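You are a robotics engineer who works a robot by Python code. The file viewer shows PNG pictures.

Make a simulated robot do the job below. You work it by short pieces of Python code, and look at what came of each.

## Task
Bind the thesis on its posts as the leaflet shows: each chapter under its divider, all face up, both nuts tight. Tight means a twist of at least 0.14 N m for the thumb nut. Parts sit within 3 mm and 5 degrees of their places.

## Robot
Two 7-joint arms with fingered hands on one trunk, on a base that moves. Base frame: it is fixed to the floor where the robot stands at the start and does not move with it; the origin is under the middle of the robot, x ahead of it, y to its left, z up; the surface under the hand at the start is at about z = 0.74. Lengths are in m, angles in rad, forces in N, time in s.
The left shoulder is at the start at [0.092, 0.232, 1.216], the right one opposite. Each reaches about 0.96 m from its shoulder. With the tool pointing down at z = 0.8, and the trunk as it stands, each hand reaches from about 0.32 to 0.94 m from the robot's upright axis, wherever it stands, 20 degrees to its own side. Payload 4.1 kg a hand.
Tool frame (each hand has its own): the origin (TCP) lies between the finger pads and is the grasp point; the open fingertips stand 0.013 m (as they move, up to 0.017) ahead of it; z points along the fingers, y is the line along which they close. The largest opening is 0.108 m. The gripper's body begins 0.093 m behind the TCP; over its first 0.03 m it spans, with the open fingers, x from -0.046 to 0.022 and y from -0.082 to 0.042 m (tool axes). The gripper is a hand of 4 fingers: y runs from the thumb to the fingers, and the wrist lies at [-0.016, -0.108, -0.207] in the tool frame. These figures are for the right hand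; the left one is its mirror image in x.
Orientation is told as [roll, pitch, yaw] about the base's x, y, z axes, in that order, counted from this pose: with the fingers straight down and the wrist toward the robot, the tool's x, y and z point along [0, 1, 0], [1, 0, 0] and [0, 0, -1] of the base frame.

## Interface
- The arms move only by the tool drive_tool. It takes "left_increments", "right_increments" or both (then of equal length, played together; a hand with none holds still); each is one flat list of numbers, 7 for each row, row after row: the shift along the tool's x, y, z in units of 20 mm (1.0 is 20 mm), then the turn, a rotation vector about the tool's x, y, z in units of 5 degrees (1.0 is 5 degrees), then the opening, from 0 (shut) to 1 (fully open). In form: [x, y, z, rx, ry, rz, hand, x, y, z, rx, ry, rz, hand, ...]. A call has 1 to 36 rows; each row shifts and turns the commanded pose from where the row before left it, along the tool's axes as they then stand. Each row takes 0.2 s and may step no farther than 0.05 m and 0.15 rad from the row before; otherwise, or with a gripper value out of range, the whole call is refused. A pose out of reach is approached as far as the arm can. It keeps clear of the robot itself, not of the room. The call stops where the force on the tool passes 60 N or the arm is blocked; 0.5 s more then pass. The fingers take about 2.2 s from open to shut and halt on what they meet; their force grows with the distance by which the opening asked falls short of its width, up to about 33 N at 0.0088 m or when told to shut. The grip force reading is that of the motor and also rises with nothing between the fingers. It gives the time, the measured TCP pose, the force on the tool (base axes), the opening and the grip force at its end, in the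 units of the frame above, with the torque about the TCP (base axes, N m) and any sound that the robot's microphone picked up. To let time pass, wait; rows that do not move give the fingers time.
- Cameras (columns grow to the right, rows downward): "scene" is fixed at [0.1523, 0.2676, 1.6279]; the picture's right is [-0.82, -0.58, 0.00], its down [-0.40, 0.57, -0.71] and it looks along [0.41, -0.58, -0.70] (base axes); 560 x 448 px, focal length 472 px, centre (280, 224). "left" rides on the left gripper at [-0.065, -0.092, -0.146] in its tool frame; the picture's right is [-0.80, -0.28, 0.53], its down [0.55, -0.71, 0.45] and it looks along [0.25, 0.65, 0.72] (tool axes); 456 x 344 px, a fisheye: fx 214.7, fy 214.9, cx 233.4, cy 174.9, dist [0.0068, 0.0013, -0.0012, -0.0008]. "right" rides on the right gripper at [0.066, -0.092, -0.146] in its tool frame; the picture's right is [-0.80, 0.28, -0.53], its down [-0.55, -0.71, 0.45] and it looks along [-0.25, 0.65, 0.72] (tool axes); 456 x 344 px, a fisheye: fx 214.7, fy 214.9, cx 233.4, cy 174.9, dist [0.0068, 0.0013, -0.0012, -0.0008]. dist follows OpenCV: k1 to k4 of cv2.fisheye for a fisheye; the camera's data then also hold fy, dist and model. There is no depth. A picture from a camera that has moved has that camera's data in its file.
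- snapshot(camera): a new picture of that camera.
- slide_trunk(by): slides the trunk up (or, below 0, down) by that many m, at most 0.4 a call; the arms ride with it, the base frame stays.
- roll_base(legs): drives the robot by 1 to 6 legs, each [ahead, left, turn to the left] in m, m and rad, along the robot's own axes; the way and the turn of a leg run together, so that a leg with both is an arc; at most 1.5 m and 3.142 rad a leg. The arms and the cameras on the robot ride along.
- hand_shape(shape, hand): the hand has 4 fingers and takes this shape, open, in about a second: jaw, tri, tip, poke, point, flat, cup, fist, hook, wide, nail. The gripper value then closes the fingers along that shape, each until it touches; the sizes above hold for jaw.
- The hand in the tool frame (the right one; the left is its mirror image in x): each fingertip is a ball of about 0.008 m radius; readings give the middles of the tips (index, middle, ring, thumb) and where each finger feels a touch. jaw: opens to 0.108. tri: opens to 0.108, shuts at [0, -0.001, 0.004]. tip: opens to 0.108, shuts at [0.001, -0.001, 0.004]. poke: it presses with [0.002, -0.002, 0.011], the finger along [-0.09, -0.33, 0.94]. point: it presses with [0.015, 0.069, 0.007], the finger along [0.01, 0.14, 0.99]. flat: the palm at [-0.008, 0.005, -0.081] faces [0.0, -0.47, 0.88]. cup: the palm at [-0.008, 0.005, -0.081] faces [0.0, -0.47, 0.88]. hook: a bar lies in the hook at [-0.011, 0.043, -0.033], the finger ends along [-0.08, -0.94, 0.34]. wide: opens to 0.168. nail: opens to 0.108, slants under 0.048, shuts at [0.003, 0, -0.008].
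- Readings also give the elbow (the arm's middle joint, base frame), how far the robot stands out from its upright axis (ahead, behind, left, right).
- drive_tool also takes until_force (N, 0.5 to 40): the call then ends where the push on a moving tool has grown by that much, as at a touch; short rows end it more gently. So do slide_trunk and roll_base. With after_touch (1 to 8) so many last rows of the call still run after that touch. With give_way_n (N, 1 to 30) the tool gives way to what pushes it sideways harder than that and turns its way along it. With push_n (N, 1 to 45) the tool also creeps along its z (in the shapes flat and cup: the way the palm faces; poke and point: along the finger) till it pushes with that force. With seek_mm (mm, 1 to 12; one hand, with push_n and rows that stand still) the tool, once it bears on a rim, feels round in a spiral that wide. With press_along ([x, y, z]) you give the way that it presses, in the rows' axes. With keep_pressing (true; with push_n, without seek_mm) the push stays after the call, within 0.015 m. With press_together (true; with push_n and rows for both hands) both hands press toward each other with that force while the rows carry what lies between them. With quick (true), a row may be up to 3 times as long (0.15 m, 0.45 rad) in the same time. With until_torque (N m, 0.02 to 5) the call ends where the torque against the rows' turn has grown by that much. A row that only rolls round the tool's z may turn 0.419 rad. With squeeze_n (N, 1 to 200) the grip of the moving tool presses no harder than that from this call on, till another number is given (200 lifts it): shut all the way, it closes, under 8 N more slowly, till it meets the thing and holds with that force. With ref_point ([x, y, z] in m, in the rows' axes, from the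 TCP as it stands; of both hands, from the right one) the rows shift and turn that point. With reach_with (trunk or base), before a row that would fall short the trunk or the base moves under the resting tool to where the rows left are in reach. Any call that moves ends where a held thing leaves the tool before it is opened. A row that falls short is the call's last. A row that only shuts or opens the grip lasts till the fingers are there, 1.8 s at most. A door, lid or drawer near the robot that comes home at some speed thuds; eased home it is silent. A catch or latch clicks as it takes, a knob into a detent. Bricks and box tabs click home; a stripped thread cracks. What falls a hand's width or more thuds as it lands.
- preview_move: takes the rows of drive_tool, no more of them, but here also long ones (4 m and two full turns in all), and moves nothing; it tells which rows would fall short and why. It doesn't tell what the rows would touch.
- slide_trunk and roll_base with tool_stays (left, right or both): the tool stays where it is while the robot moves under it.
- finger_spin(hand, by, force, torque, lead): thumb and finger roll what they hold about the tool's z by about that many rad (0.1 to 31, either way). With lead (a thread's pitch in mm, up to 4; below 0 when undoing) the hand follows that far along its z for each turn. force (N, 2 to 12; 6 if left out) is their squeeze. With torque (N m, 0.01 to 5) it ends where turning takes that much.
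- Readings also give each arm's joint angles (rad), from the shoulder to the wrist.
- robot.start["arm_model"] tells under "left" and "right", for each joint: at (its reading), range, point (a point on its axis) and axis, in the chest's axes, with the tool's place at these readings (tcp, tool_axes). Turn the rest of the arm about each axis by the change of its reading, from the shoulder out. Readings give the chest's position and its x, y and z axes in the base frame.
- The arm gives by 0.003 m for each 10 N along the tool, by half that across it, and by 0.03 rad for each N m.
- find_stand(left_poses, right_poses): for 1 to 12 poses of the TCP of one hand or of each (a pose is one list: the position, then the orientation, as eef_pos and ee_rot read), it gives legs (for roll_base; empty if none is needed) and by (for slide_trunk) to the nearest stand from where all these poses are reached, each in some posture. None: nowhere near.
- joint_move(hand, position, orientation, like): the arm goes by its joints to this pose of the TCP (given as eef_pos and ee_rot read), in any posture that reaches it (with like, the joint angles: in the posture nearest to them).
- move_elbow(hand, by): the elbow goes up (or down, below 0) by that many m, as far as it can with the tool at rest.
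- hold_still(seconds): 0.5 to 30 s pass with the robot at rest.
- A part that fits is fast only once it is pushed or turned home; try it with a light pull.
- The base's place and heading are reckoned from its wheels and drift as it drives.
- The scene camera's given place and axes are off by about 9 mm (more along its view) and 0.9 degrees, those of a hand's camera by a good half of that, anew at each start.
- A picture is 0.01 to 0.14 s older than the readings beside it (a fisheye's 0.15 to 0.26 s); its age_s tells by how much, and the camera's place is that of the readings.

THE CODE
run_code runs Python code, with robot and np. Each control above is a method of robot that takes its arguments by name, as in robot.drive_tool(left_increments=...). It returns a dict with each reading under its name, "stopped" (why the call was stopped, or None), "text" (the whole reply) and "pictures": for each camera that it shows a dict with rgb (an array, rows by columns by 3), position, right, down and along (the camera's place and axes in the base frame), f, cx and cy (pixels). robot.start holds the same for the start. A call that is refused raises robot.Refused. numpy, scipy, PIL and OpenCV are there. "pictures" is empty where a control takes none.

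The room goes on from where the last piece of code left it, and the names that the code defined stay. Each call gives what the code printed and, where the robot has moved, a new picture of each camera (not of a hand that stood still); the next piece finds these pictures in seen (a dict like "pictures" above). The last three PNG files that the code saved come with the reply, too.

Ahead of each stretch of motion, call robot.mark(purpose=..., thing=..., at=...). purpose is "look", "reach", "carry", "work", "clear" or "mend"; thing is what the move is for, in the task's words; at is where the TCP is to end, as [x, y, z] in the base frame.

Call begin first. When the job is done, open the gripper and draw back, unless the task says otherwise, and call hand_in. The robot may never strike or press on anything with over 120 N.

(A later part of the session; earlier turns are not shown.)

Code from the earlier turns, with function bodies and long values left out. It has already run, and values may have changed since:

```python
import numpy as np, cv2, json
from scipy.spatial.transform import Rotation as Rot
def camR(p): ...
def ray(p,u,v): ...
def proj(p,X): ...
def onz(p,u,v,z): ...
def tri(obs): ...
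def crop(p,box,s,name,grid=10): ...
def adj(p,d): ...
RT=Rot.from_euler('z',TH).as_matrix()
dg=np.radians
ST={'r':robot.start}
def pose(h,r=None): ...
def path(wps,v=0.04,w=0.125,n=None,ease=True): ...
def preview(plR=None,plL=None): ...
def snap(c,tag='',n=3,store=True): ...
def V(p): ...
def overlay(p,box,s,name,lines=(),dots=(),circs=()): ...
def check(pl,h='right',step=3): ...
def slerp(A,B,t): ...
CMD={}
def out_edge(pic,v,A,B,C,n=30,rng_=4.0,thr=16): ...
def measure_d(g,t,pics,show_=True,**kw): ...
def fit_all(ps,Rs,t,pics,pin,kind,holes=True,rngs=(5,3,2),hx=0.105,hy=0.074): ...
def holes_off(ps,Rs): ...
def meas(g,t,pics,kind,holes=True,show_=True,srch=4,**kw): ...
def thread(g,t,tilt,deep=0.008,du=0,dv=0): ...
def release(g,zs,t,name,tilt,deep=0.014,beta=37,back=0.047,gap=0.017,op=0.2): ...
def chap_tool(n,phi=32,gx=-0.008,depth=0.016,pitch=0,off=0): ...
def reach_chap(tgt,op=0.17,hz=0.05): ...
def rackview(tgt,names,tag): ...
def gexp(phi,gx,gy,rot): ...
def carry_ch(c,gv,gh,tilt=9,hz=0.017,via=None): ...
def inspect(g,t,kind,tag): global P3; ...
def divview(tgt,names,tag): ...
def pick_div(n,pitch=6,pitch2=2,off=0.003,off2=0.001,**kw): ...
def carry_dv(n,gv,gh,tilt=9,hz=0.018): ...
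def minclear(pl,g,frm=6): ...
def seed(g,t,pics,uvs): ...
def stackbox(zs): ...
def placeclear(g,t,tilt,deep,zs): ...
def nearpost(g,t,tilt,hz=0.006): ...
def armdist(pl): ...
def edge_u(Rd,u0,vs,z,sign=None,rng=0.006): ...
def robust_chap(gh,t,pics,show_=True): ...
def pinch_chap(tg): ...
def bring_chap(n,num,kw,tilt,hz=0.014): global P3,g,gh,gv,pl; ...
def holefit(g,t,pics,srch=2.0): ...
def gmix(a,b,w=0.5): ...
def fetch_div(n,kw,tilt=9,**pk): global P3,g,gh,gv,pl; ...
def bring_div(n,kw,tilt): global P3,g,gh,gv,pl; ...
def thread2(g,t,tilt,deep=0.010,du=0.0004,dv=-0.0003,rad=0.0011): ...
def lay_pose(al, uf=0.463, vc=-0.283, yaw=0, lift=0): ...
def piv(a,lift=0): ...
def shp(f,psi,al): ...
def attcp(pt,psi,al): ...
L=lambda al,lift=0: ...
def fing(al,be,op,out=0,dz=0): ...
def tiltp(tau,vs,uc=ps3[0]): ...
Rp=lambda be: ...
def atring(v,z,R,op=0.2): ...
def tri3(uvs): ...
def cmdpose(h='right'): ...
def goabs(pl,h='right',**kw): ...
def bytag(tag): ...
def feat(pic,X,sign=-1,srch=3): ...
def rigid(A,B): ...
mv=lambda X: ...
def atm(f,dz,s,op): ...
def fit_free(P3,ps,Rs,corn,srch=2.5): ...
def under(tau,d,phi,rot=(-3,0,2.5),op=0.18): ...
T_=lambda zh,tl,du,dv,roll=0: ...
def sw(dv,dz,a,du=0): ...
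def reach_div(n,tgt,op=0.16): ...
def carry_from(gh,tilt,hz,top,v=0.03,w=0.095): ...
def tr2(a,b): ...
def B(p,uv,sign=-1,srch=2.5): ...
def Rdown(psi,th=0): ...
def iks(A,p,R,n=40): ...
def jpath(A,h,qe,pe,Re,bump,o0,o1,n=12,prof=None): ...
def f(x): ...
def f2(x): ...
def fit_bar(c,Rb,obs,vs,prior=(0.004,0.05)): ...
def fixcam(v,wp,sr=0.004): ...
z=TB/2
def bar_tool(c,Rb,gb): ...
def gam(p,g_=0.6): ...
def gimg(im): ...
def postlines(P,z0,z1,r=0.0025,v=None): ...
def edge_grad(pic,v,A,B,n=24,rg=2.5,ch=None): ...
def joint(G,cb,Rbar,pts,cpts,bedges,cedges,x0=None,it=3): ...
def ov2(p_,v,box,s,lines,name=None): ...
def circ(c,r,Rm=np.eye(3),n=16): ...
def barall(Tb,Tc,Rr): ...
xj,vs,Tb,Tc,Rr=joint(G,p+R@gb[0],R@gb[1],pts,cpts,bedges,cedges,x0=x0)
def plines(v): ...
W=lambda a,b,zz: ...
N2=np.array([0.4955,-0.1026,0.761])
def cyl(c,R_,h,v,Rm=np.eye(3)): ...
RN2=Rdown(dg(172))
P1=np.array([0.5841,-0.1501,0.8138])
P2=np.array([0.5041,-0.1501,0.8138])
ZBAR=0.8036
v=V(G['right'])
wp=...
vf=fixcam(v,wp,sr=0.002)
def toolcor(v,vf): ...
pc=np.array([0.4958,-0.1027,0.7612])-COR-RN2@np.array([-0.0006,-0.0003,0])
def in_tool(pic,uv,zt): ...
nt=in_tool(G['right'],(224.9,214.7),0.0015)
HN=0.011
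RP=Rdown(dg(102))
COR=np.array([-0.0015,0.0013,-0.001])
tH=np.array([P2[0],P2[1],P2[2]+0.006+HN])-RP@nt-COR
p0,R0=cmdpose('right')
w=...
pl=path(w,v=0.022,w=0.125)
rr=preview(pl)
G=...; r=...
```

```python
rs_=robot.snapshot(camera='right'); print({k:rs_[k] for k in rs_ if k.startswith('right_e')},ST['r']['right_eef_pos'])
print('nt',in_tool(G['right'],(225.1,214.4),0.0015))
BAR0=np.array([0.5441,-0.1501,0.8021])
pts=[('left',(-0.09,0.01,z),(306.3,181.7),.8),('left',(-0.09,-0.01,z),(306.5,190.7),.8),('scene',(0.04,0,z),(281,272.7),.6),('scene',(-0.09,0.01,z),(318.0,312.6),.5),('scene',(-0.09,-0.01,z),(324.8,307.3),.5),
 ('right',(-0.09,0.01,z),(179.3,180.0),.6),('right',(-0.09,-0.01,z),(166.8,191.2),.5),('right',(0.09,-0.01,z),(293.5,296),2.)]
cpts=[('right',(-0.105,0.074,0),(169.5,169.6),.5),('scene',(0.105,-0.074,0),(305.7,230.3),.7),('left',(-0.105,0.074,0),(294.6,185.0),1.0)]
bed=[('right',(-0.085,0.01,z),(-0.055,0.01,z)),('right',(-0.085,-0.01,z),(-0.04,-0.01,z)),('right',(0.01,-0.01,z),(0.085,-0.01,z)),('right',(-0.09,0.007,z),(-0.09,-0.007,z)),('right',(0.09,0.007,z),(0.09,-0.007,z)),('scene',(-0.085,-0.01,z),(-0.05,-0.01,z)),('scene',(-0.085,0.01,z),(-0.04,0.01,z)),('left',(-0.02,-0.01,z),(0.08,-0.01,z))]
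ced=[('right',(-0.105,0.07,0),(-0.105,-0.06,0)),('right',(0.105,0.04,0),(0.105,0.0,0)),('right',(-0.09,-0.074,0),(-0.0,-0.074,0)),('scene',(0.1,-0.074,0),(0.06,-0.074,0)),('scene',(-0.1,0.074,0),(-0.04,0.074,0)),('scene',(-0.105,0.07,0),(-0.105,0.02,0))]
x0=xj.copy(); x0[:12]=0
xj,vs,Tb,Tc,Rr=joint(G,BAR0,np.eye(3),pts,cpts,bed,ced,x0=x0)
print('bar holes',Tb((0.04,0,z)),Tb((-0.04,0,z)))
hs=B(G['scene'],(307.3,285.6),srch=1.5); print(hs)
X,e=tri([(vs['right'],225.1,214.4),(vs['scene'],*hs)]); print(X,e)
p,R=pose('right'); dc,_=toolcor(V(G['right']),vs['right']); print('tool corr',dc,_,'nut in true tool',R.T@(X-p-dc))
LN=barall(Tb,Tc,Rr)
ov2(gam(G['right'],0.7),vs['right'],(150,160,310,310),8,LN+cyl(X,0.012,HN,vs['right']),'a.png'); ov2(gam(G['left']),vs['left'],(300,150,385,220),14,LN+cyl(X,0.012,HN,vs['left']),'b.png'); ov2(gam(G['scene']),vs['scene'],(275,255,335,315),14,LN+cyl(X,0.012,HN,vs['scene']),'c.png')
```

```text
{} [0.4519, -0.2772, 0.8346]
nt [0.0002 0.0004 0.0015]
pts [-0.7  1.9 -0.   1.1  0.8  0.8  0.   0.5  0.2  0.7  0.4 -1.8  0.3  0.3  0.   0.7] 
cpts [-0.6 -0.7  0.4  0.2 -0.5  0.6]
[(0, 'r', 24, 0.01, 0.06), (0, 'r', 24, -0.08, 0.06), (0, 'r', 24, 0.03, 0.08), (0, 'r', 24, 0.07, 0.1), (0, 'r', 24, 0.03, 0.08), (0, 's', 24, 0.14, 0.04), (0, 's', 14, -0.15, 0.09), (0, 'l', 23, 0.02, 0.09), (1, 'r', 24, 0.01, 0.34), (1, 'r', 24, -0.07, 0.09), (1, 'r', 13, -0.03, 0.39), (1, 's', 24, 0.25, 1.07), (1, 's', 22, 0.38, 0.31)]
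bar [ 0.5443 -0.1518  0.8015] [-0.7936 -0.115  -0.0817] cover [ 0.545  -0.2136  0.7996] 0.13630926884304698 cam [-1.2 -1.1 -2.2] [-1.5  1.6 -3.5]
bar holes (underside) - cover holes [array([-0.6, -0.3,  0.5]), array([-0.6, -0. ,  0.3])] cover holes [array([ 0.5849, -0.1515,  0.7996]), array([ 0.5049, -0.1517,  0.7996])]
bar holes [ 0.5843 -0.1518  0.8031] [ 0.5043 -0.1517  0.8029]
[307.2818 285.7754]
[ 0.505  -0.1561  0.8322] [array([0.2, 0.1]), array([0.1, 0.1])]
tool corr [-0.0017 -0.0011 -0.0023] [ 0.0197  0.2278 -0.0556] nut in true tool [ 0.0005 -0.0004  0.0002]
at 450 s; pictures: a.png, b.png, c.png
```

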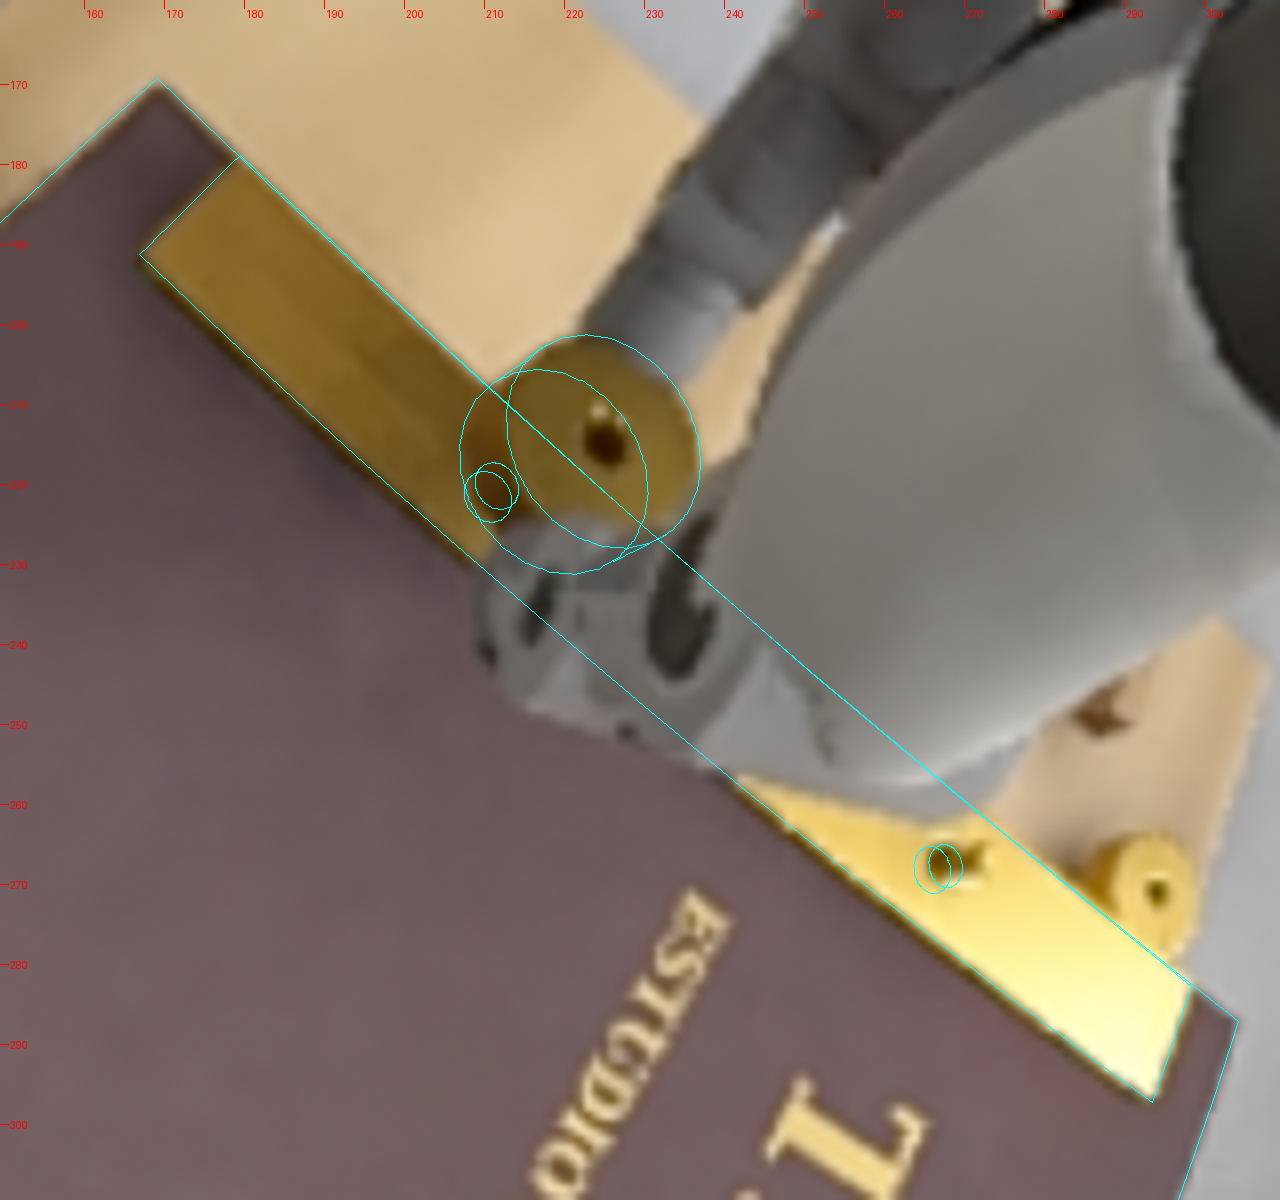

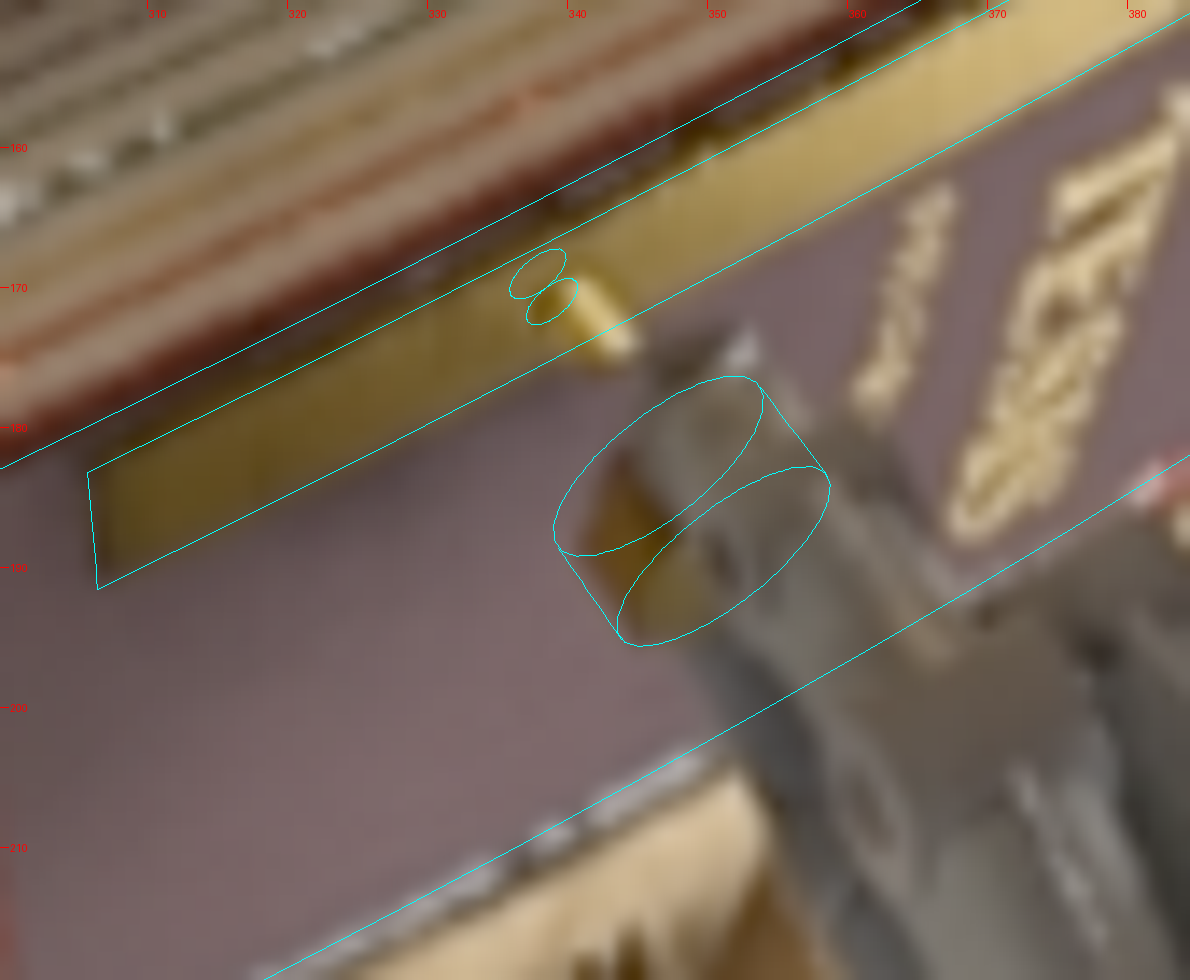

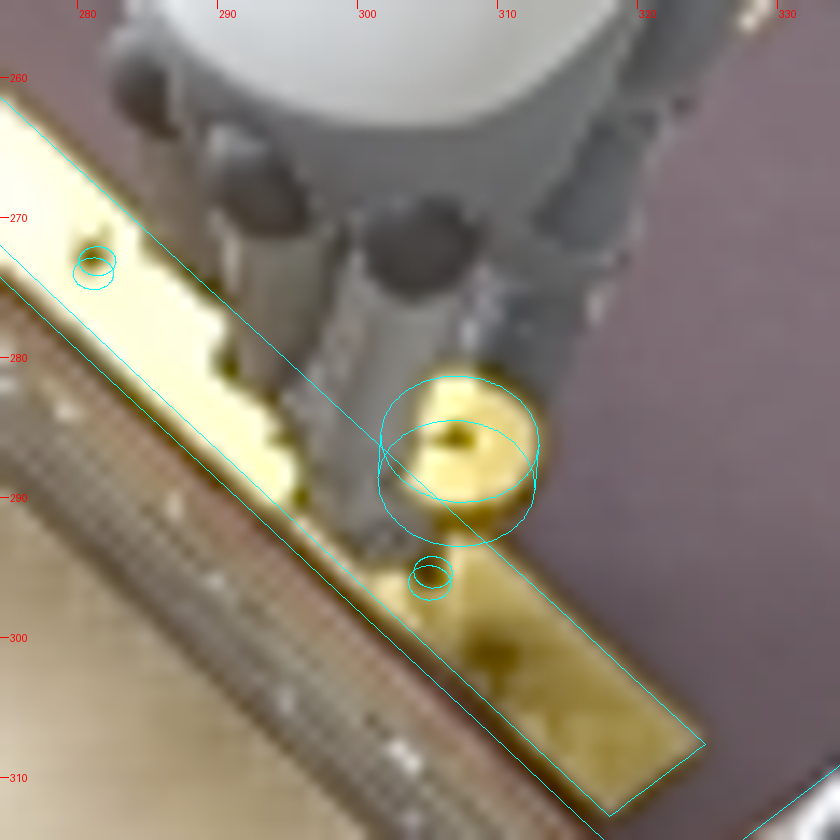

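```python
p,R=pose('right'); RP=Rdown(dg(102))
pt=p+np.array([-0.0007,0.0044,-0.0068])
r=goabs([(p+[-0.0004,0.0025,-0.002],RP,0),(p+[-0.0007,0.0044,-0.0048],RP,0),(pt,RP,0)],until_force=2.5)
G={c:snap(c,'hovn2b',n=8) for c in('right','left','scene')}
def nutmeas(G,hole,uvr=(225.1,214.4),bed=bed,ced=ced,show=True,uvs=None):
    global xj,vs,Tb,Tc,Rr,X
    v0=adj(V(G['right']),xj[6:12])
    pts_=[x for x in pts if x[0]!='right']+[('right',(-0.09,-0.01,z),proj(v0,Tb((-0.09,-0.01,z))),5.)]; cp_=[x for x in cpts if x[0]!='right']
    x0=xj.copy(); x0[:6]=0
    xj,vs,Tb,Tc,Rr=joint(G,Tb((0,0,0)),Rr,pts_,cp_,bed,ced,x0=x0,it=4)
    p,R=pose('right'); dc,_=toolcor(V(G['right']),vs['right'])
    X=onz(vs['right'],*uvr,p[2]+dc[2]-0.0004); print('nut from hand camera',X,'tool corr',dc)
    hs=B(G['scene'],proj(vs['scene'],X),srch=1.5) if uvs is None else uvs; X2,e=tri([(vs['right'],*uvr),(vs['scene'],*hs)]); print('triangulated',X2,e)
    H=Tb((hole,0,z)); print('nut - bar hole mm',np.round((X-H)*1e3,1),np.round((X2-H)*1e3,1))
    if show:
        LN=barall(Tb,Tc,Rr)+circ(H+[0,0,0.009],0.0025)
        ov2(gam(G['right'],0.7),vs['right'],(150,160,310,310),7,LN+cyl(X2,0.012,0.0095,vs['right']),'a.png')
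        c=proj(vs['left'],X2).astype(int); ov2(gam(G['left']),vs['left'],(c[0]-30,c[1]-30,c[0]+25,c[1]+20),18,LN+cyl(X2,0.012,0.0095,vs['left']),'b.png')
        c=proj(vs['scene'],X2).astype(int); ov2(gam(G['scene']),vs['scene'],(c[0]-25,c[1]-22,c[0]+25,c[1]+28),16,LN+cyl(X2,0.012,0.0095,vs['scene']),'c.png')
    return X2-H
d=nutmeas(G,-0.04)
```

```text
t 451.2 stopped None heard None
right [ 0.5072 -0.1514  0.8287] err mm [ 0.8 -1.3  0.9] deg [0.13 0.2  0.25] F [-0.3, -0.4, -0.6] T [0.0, -0.01, -0.03] open 0.0198 10.0 q [0.129, 0.567, -0.543, 1.929, -2.093, 1.276, 2.253] touch [[-0.0006, 0.012, 0.0038], None, None, [0.0011, -0.0115, 0.003]]
pts [-0.3  2.   0.4  1.4  0.5  0.9 -0.2  0.4  0.   0.5 -0.1  0.1] 
cpts [ 0.9  0.4 -0.5  0.3]
[(0, 'r', 24, 0.01, 0.04), (0, 'r', 24, -0.04, 0.06), (0, 'r', 24, -0.02, 0.07), (0, 'r', 24, 0.02, 0.04), (0, 'r', 24, 0.08, 0.08), (0, 's', 24, 0.16, 0.05), (0, 's', 11, -0.09, 0.05), (0, 'l', 24, 0.04, 0.14), (1, 'r', 23, -0.03, 0.43), (1, 'r', 22, -0.07, 0.26), (1, 'r', 11, 0.05, 0.59), (1, 's', 13, -0.41, 0.65), (1, 's', 19, -0.13, 0.76), (1, 's', 22, 0.32, 0.32)]
bar [ 0.5443 -0.1514  0.8017] [-1.2459  0.1585 -0.0426] cover [ 0.5443 -0.213   0.7998] -0.18966214291059766 cam [-1.9 -0.2 -1.7] [ 0.7 -2.3 -3.2]
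bar holes (underside) - cover holes [array([-0.3, -0.3,  0.2]), array([-0.3, -0.5,  0.5])] cover holes [array([ 0.5846, -0.1512,  0.7998]), array([ 0.5046, -0.1509,  0.7998])]
nut from hand camera [ 0.5028 -0.1531  0.8267] tool corr [-0.0016 -0.0001 -0.0016]
triangulated [ 0.5035 -0.1519  0.8253] [array([0.4, 0.2]), array([0.1, 0.1])]
nut - bar hole mm [-1.5 -1.7 23.4] [-0.8 -0.5 22. ]
at 451 s; pictures: scene, right, a.png, b.png, c.png
```

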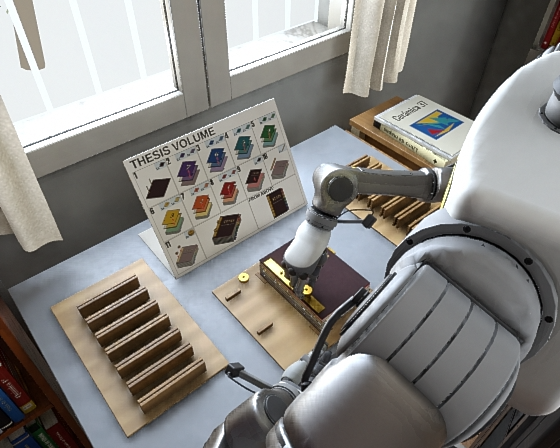

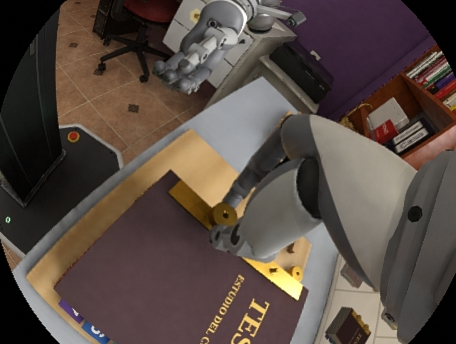

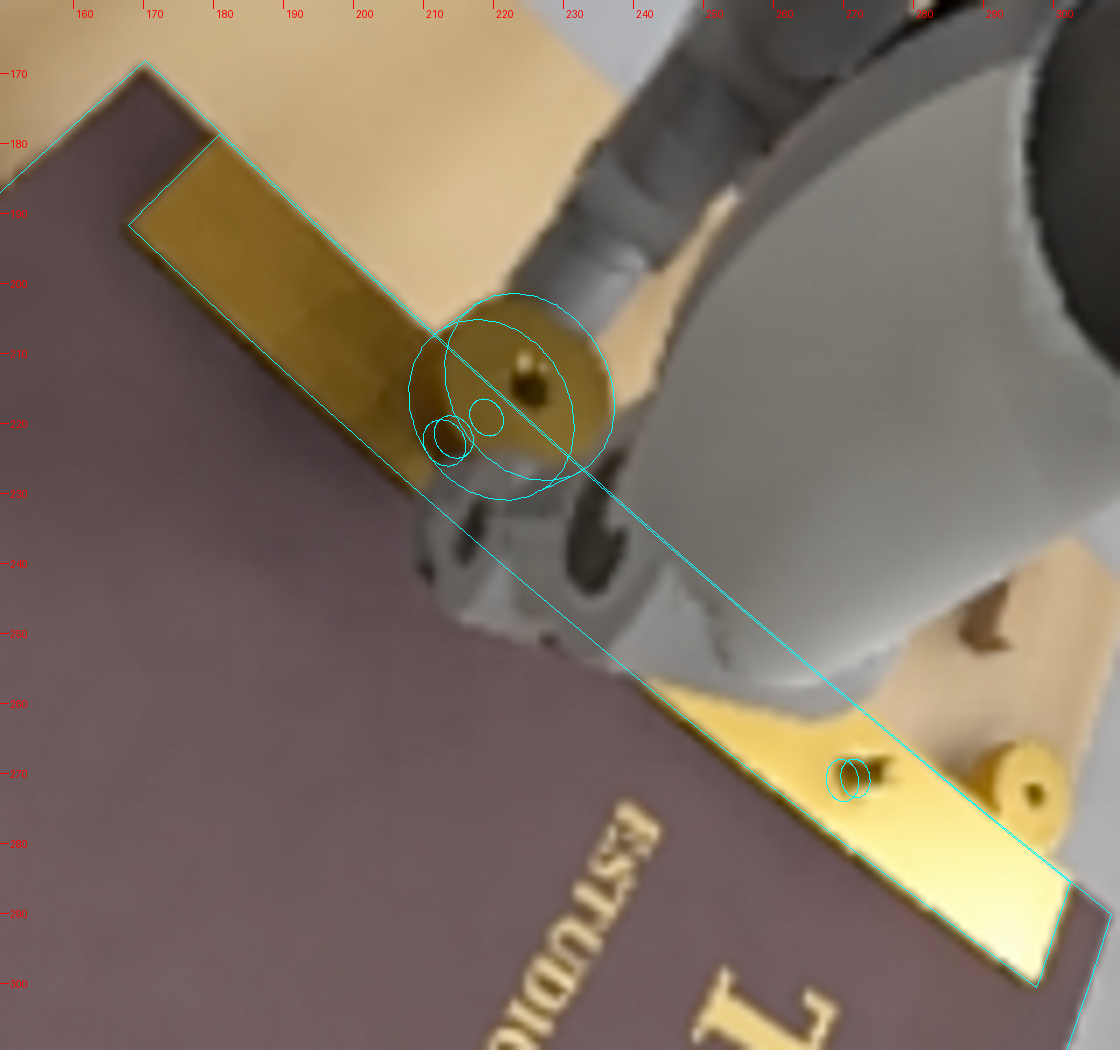

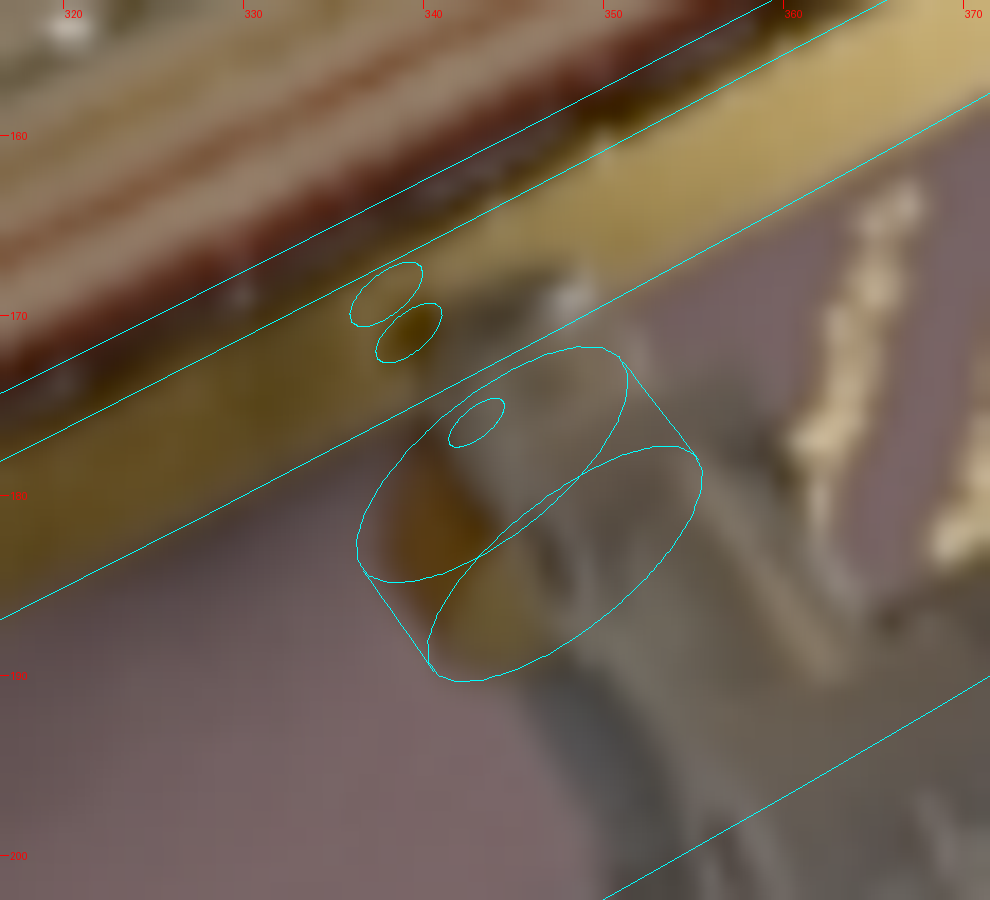

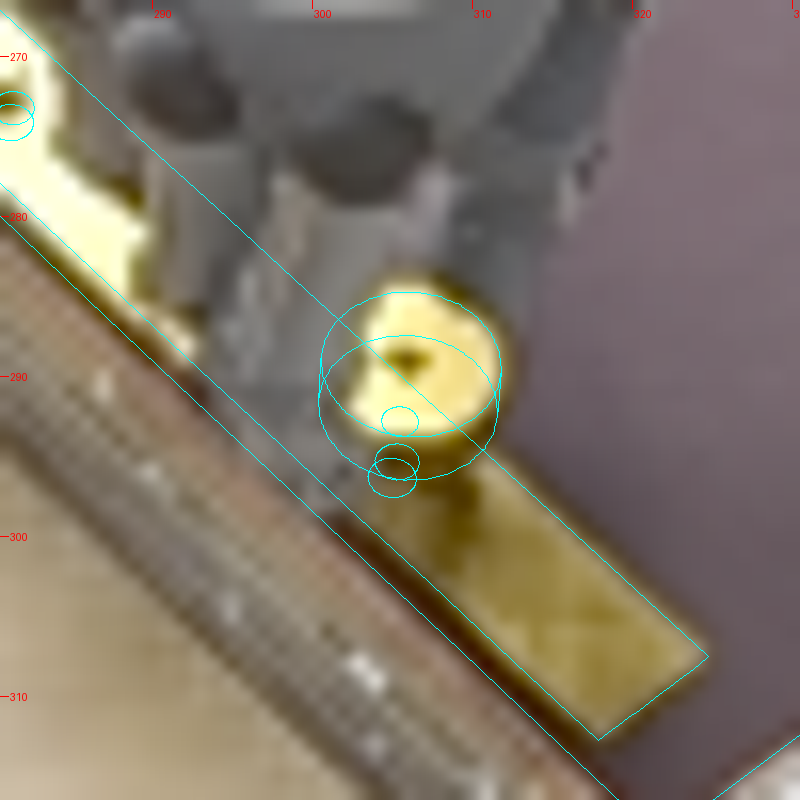

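```python
p,R=pose('right'); pt=p+np.array([0.0007,0.0011,0])
W=lambda a,b,zz:(pt+np.array([a,b,zz])*1e-3,RP,0)
r=goabs([W(0,0,-1.5),W(0,0,-2.7),W(0,0,-3.7),W(0,0,-4.7),W(0,0,-5.7),W(0,0,-6.7),W(0,0,-7.7),W(0,0,-8.7)],until_force=2.5)
G={c:snap(c,'onn2',n=8) for c in('right','left','scene')}
d=nutmeas(G,-0.04)
```

```text
t 453.4 stopped stopped in row 8 (right hand): the force on the tool changed by as much as was asked; the commanded pose now lies on the row's line, as far along as the tool got heard None
right [ 0.5081 -0.1514  0.8218] err mm [ 0.1 -1.1  1.8] deg [0.13 0.2  0.25] F [-0.4, -0.5, 0.3] T [0.0, -0.02, 0.04] open 0.0191 9.9 q [0.127, 0.564, -0.546, 1.913, -2.094, 1.267, 2.241] touch [[-0.0013, 0.0121, 0.0036], None, None, [0.0006, -0.0128, 0.0032]]
pts [-0.4  2.5  0.4  2.   0.4  1.2 -0.   0.5  0.1  0.5  0.  -0.1] 
cpts [-0.2  0.9 -1.  -0.2]
[(0, 'r', 24, 0.02, 0.05), (0, 'r', 22, -0.04, 0.16), (0, 'r', 24, -0.04, 0.08), (0, 'r', 24, 0.01, 0.12), (0, 'r', 24, 0.12, 0.11), (0, 's', 24, 0.13, 0.05), (0, 's', 13, -0.08, 0.04), (0, 'l', 23, 0.1, 0.16), (1, 'r', 24, -0.04, 0.34), (1, 'r', 21, -0.11, 0.07), (1, 'r', 9, 0.14, 0.4), (1, 's', 16, 0.36, 0.63), (1, 's', 15, -0.1, 0.26), (1, 's', 24, 0.33, 0.32)]
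bar [ 0.5437 -0.1508  0.8023] [-1.9119  0.327   0.0692] cover [ 0.5443 -0.2116  0.7996] 0.17924532069712365 cam [-2.1  1.5 -3.9] [-2.7 -0.8 -2.3]
bar holes (underside) - cover holes [array([-0.4, -1.4,  1. ]), array([-0.4, -1.2,  1.4])] cover holes [array([ 0.5841, -0.1494,  0.7996]), array([ 0.5041, -0.1497,  0.7996])]
nut from hand camera [ 0.5043 -0.1488  0.8177] tool corr [-0.0024  0.0019 -0.0037]
triangulated [ 0.5038 -0.1506  0.8205] [array([0.2, 0.1]), array([0.1, 0.1])]
nut - bar hole mm [ 0.6  2.  13.7] [ 0.1  0.2 16.4]
at 453 s; pictures: scene, right, left, a.png, b.png, c.png
```

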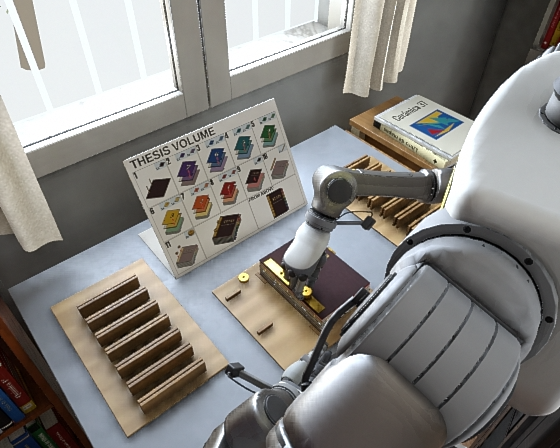

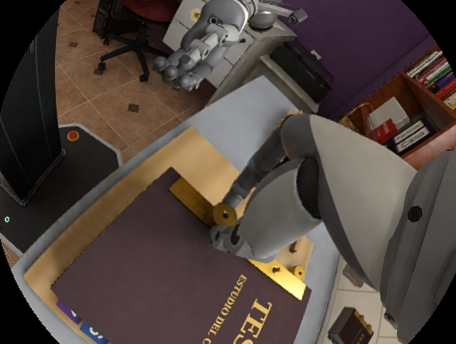

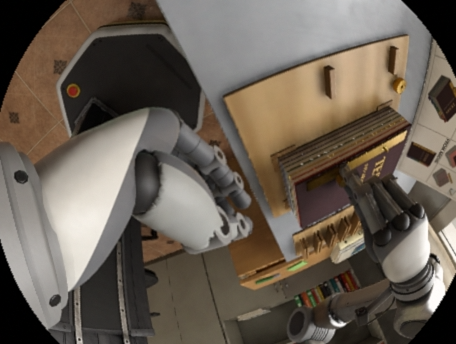

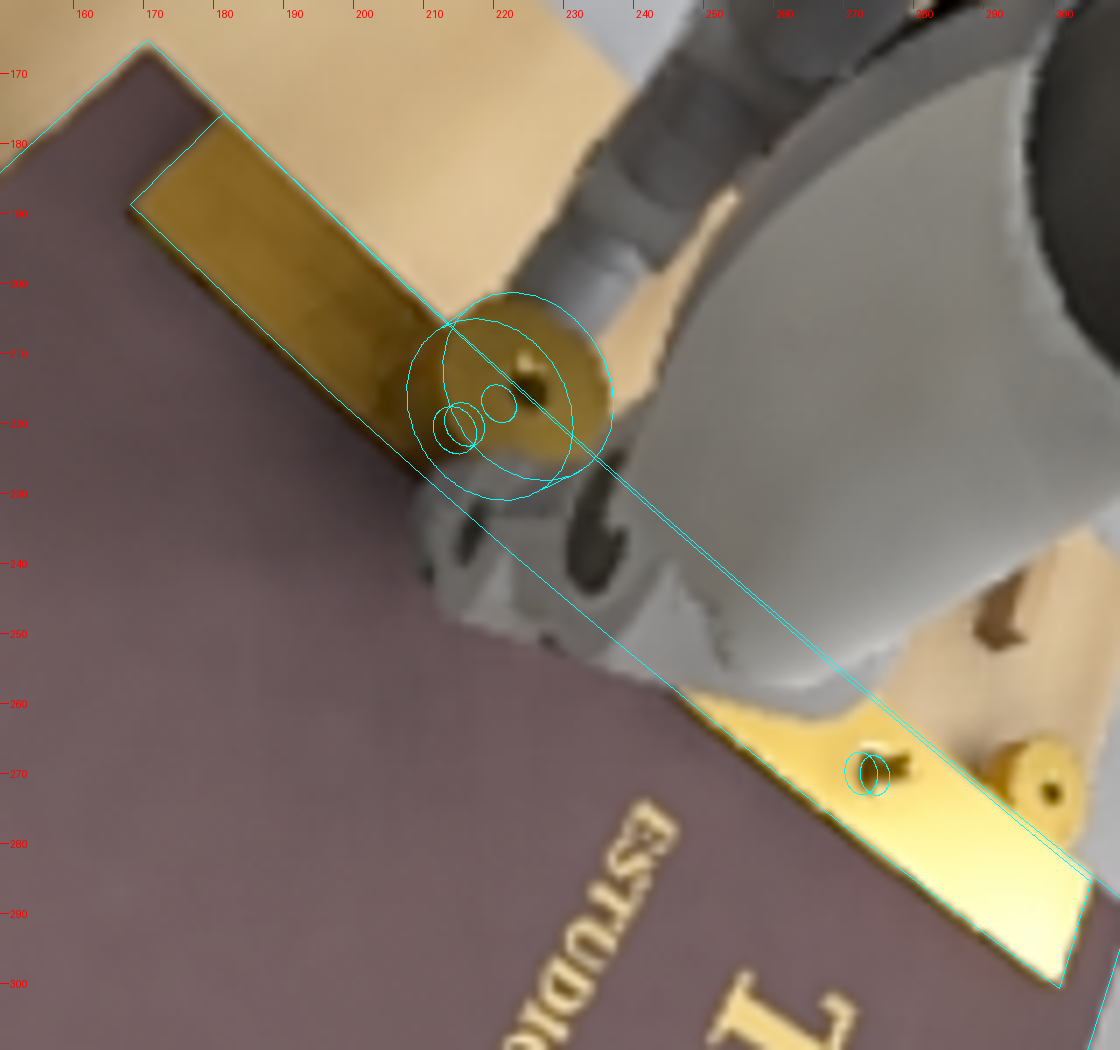

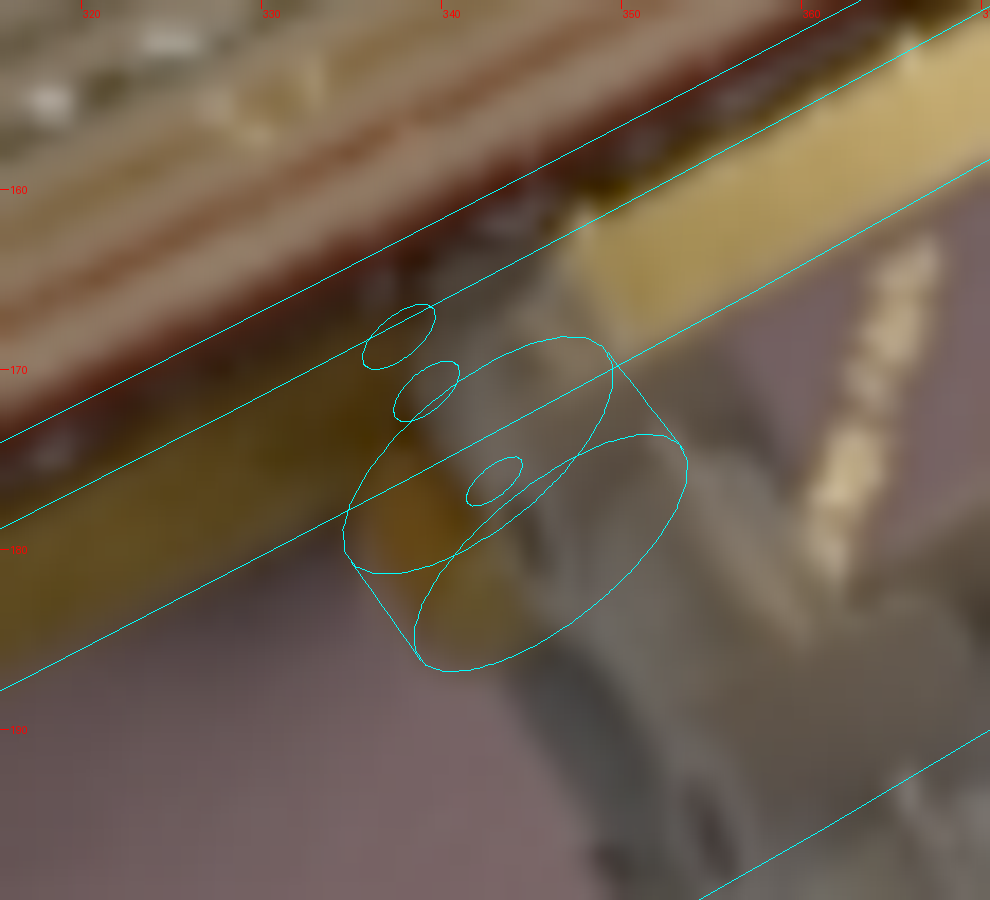

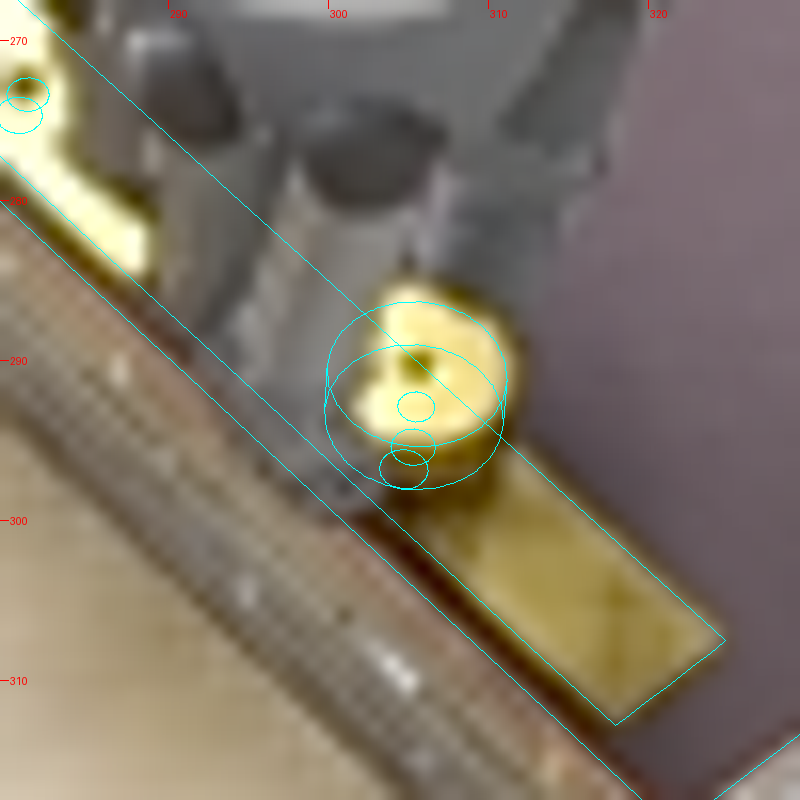

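```python
robot.mark(purpose='work',thing='near thumb nut',at=list(RT@(pose('right')[0]-[0,0,0.0065])))
r=robot.finger_spin(hand='right',by=12.6,force=6,torque=0.1,lead=0.8); ST['r']=r; CMD.pop('right',None)
print('\n'.join(l for l in r['text'].split('\n') if not l.startswith(('left','chest','stands','trunk'))))
print(pose('right')[0])
G={c:snap(c,'spin2a',n=8) for c in('right','left','scene')}
crop(gam(G['right'],0.7),(185,180,260,255),12,'a.png'); crop(gam(G['left']),(315,150,370,200),18,'b.png'); crop(gam(G['scene']),(280,268,330,318),16,'c.png')
```

```text
time_s: 502.5
right_eef_pos: [0.4519, -0.2749, 0.8214]
right_ee_rot: [0.016, -0.001, 1.479]
right_wrist_force: [0.4, 0.1, 0.6]
right_mean force: [-0.48, 0.5, -0.13]
right_torque: [0.0, 0.04, 0.0]
right_opening: 0.0264
right_grasp_force: 0.0
right_shape: tip
right_fingertips: [[0.0013, 0.0226, 0.0047], [-0.0085, -0.0041, -0.0515], [-0.0269, -0.0072, -0.0595], [-0.001, -0.0221, 0.0035]]
right_joint angles: [0.374, 0.805, -0.923, 1.922, -1.99, 0.923, 2.505]
right_elbow: [0.3089, -0.6802, 1.0579]
robot x, y, heading: [0.0872, -0.1897, -0.009]
fingers rolled: 12.601
strokes: 5
[ 0.5066 -0.1523  0.8214]
at 503 s; pictures: scene, right, left, a.png, b.png, c.png
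```

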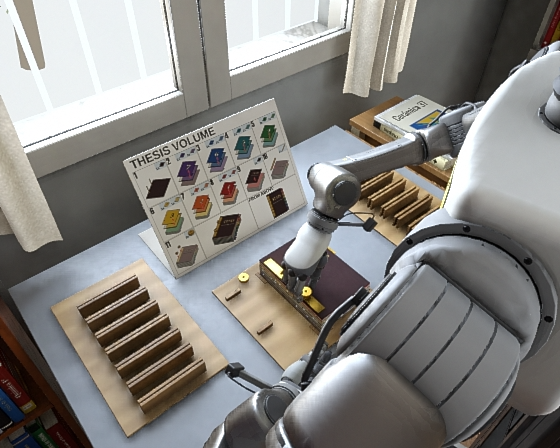

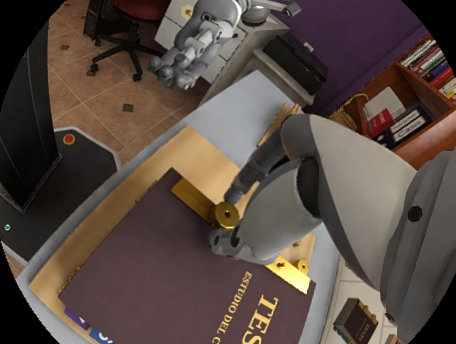

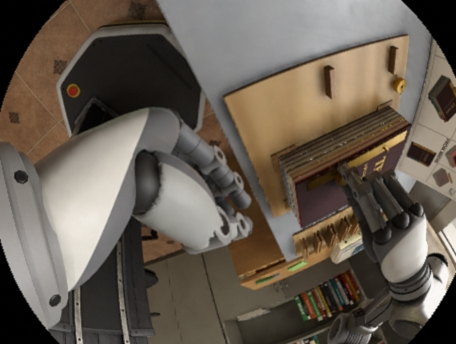

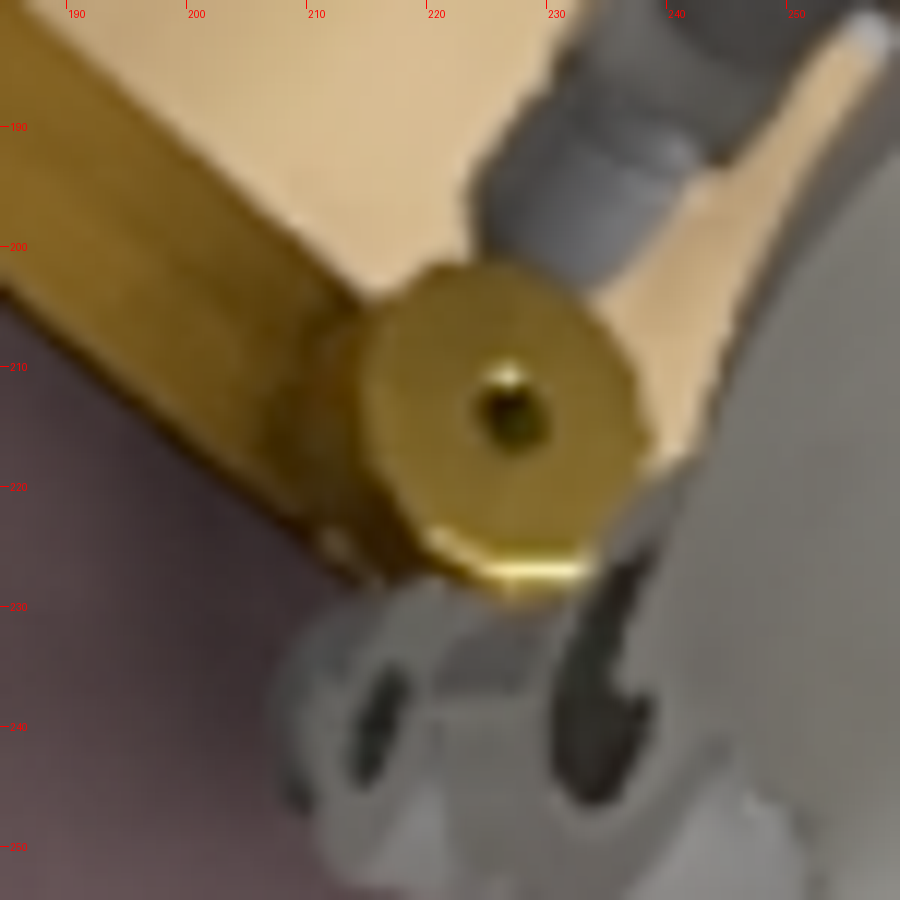

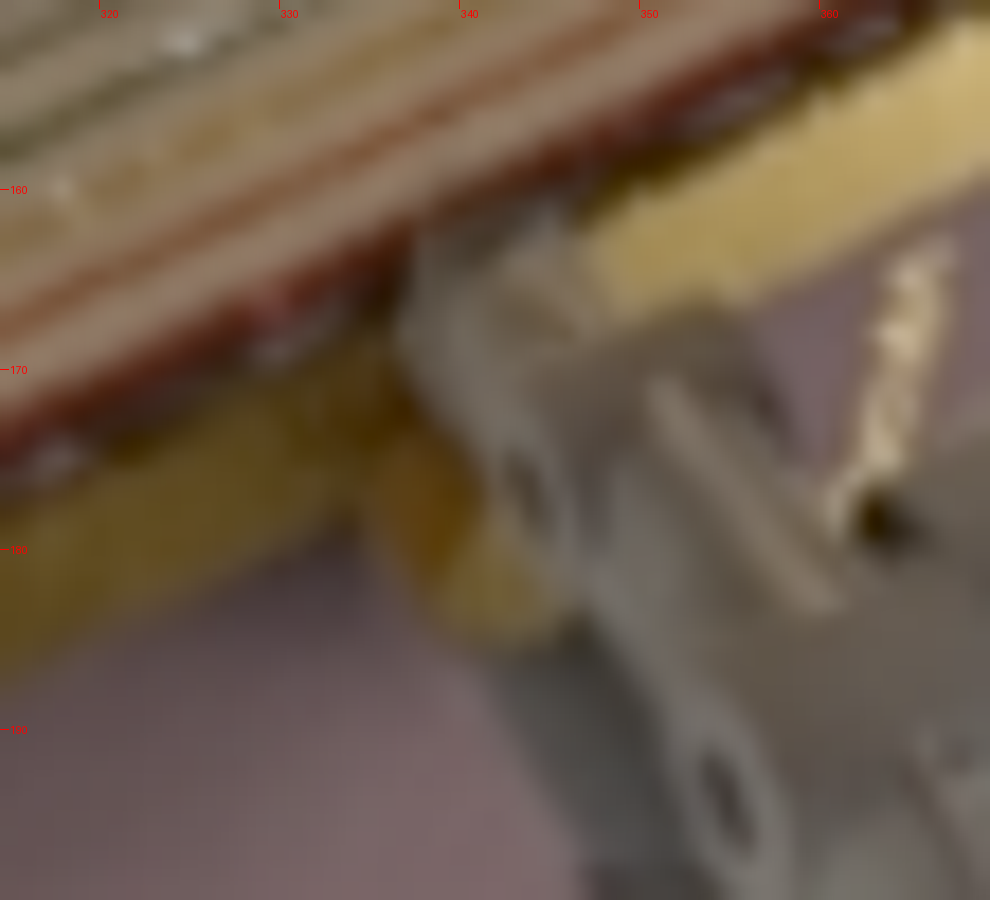

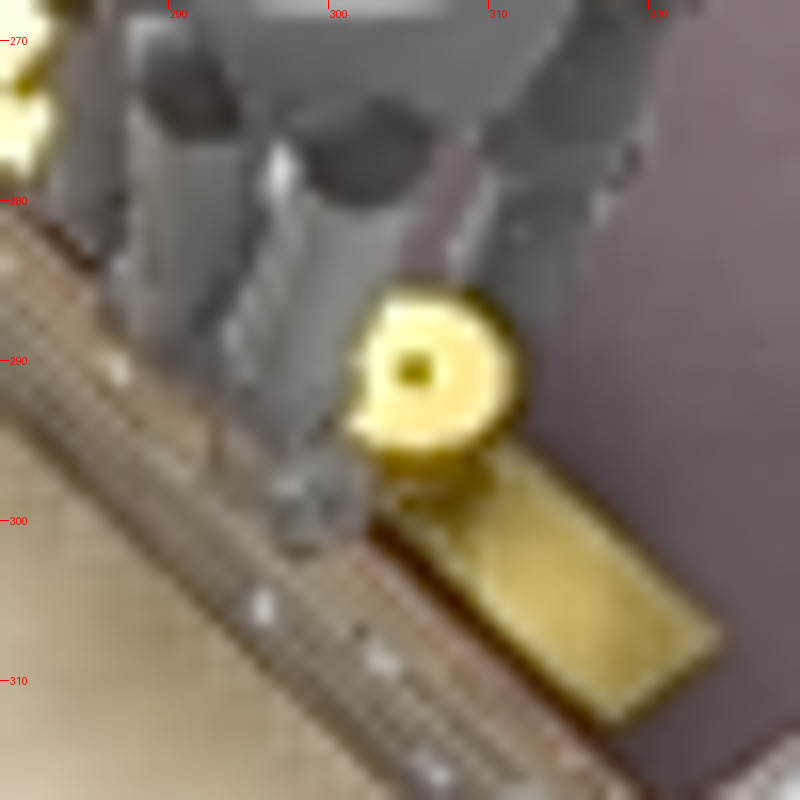

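```python
def spin(by,**kw):
    r=robot.finger_spin(hand='right',by=by,**kw); ST['r']=r; CMD.pop('right',None)
    print('\n'.join(l for l in r['text'].split('\n') if not l.startswith(('left','chest','stands','trunk','robot x')))); print(pose('right')[0]); return r
def nutlook(tag,P):
    G={c:snap(c,tag,n=8) for c in('right','left','scene')}
    cl=proj(V(G['left']),P).astype(int); cs=proj(V(G['scene']),P).astype(int)
    crop(gam(G['right'],0.7),(185,180,260,255),12,'a.png'); crop(gam(G['left']),(cl[0]-28,cl[1]-25,cl[0]+27,cl[1]+25),18,'b.png'); crop(gam(G['scene']),(cs[0]-25,cs[1]-24,cs[0]+25,cs[1]+26),16,'c.png')
    hs=B(G['scene'],proj(V(G['scene']),P+[0,0,0.004]),srch=2); print('scene hole',hs); return G
r=spin(25,force=6,torque=0.2,lead=0.8)
G=nutlook('spin2b',P2)
```

```text
time_s: 569.4
right_eef_pos: [0.4455, -0.277, 0.819]
right_ee_rot: [0.035, -0.013, 2.434]
right_wrist_force: [-0.1, 0.1, 1.5]
right_mean force: [-0.9, -0.24, 0.35]
right_torque: [0.01, 0.01, -0.03]
right_opening: 0.0221
right_grasp_force: 0.1
right_shape: tip
right_fingertips: [[0.0004, 0.0186, 0.0055], [-0.0092, -0.0029, -0.0626], [-0.0265, -0.0042, -0.0705], [-0.0014, -0.0191, 0.0028]]
right_touch: [[0.0046, 0.0203, 0.0139], -, -, -]
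right_joint angles: [0.684, 0.705, -1.201, 1.655, -1.541, 1.264, 1.588]
right_elbow: [0.4079, -0.6287, 1.0907]
fingers rolled: 14.731
strokes: 7
[ 0.5009 -0.1559  0.819 ]
scene hole [304.1662 293.0876]
at 569 s; pictures: scene, right, left, a.png, b.png, c.png
```

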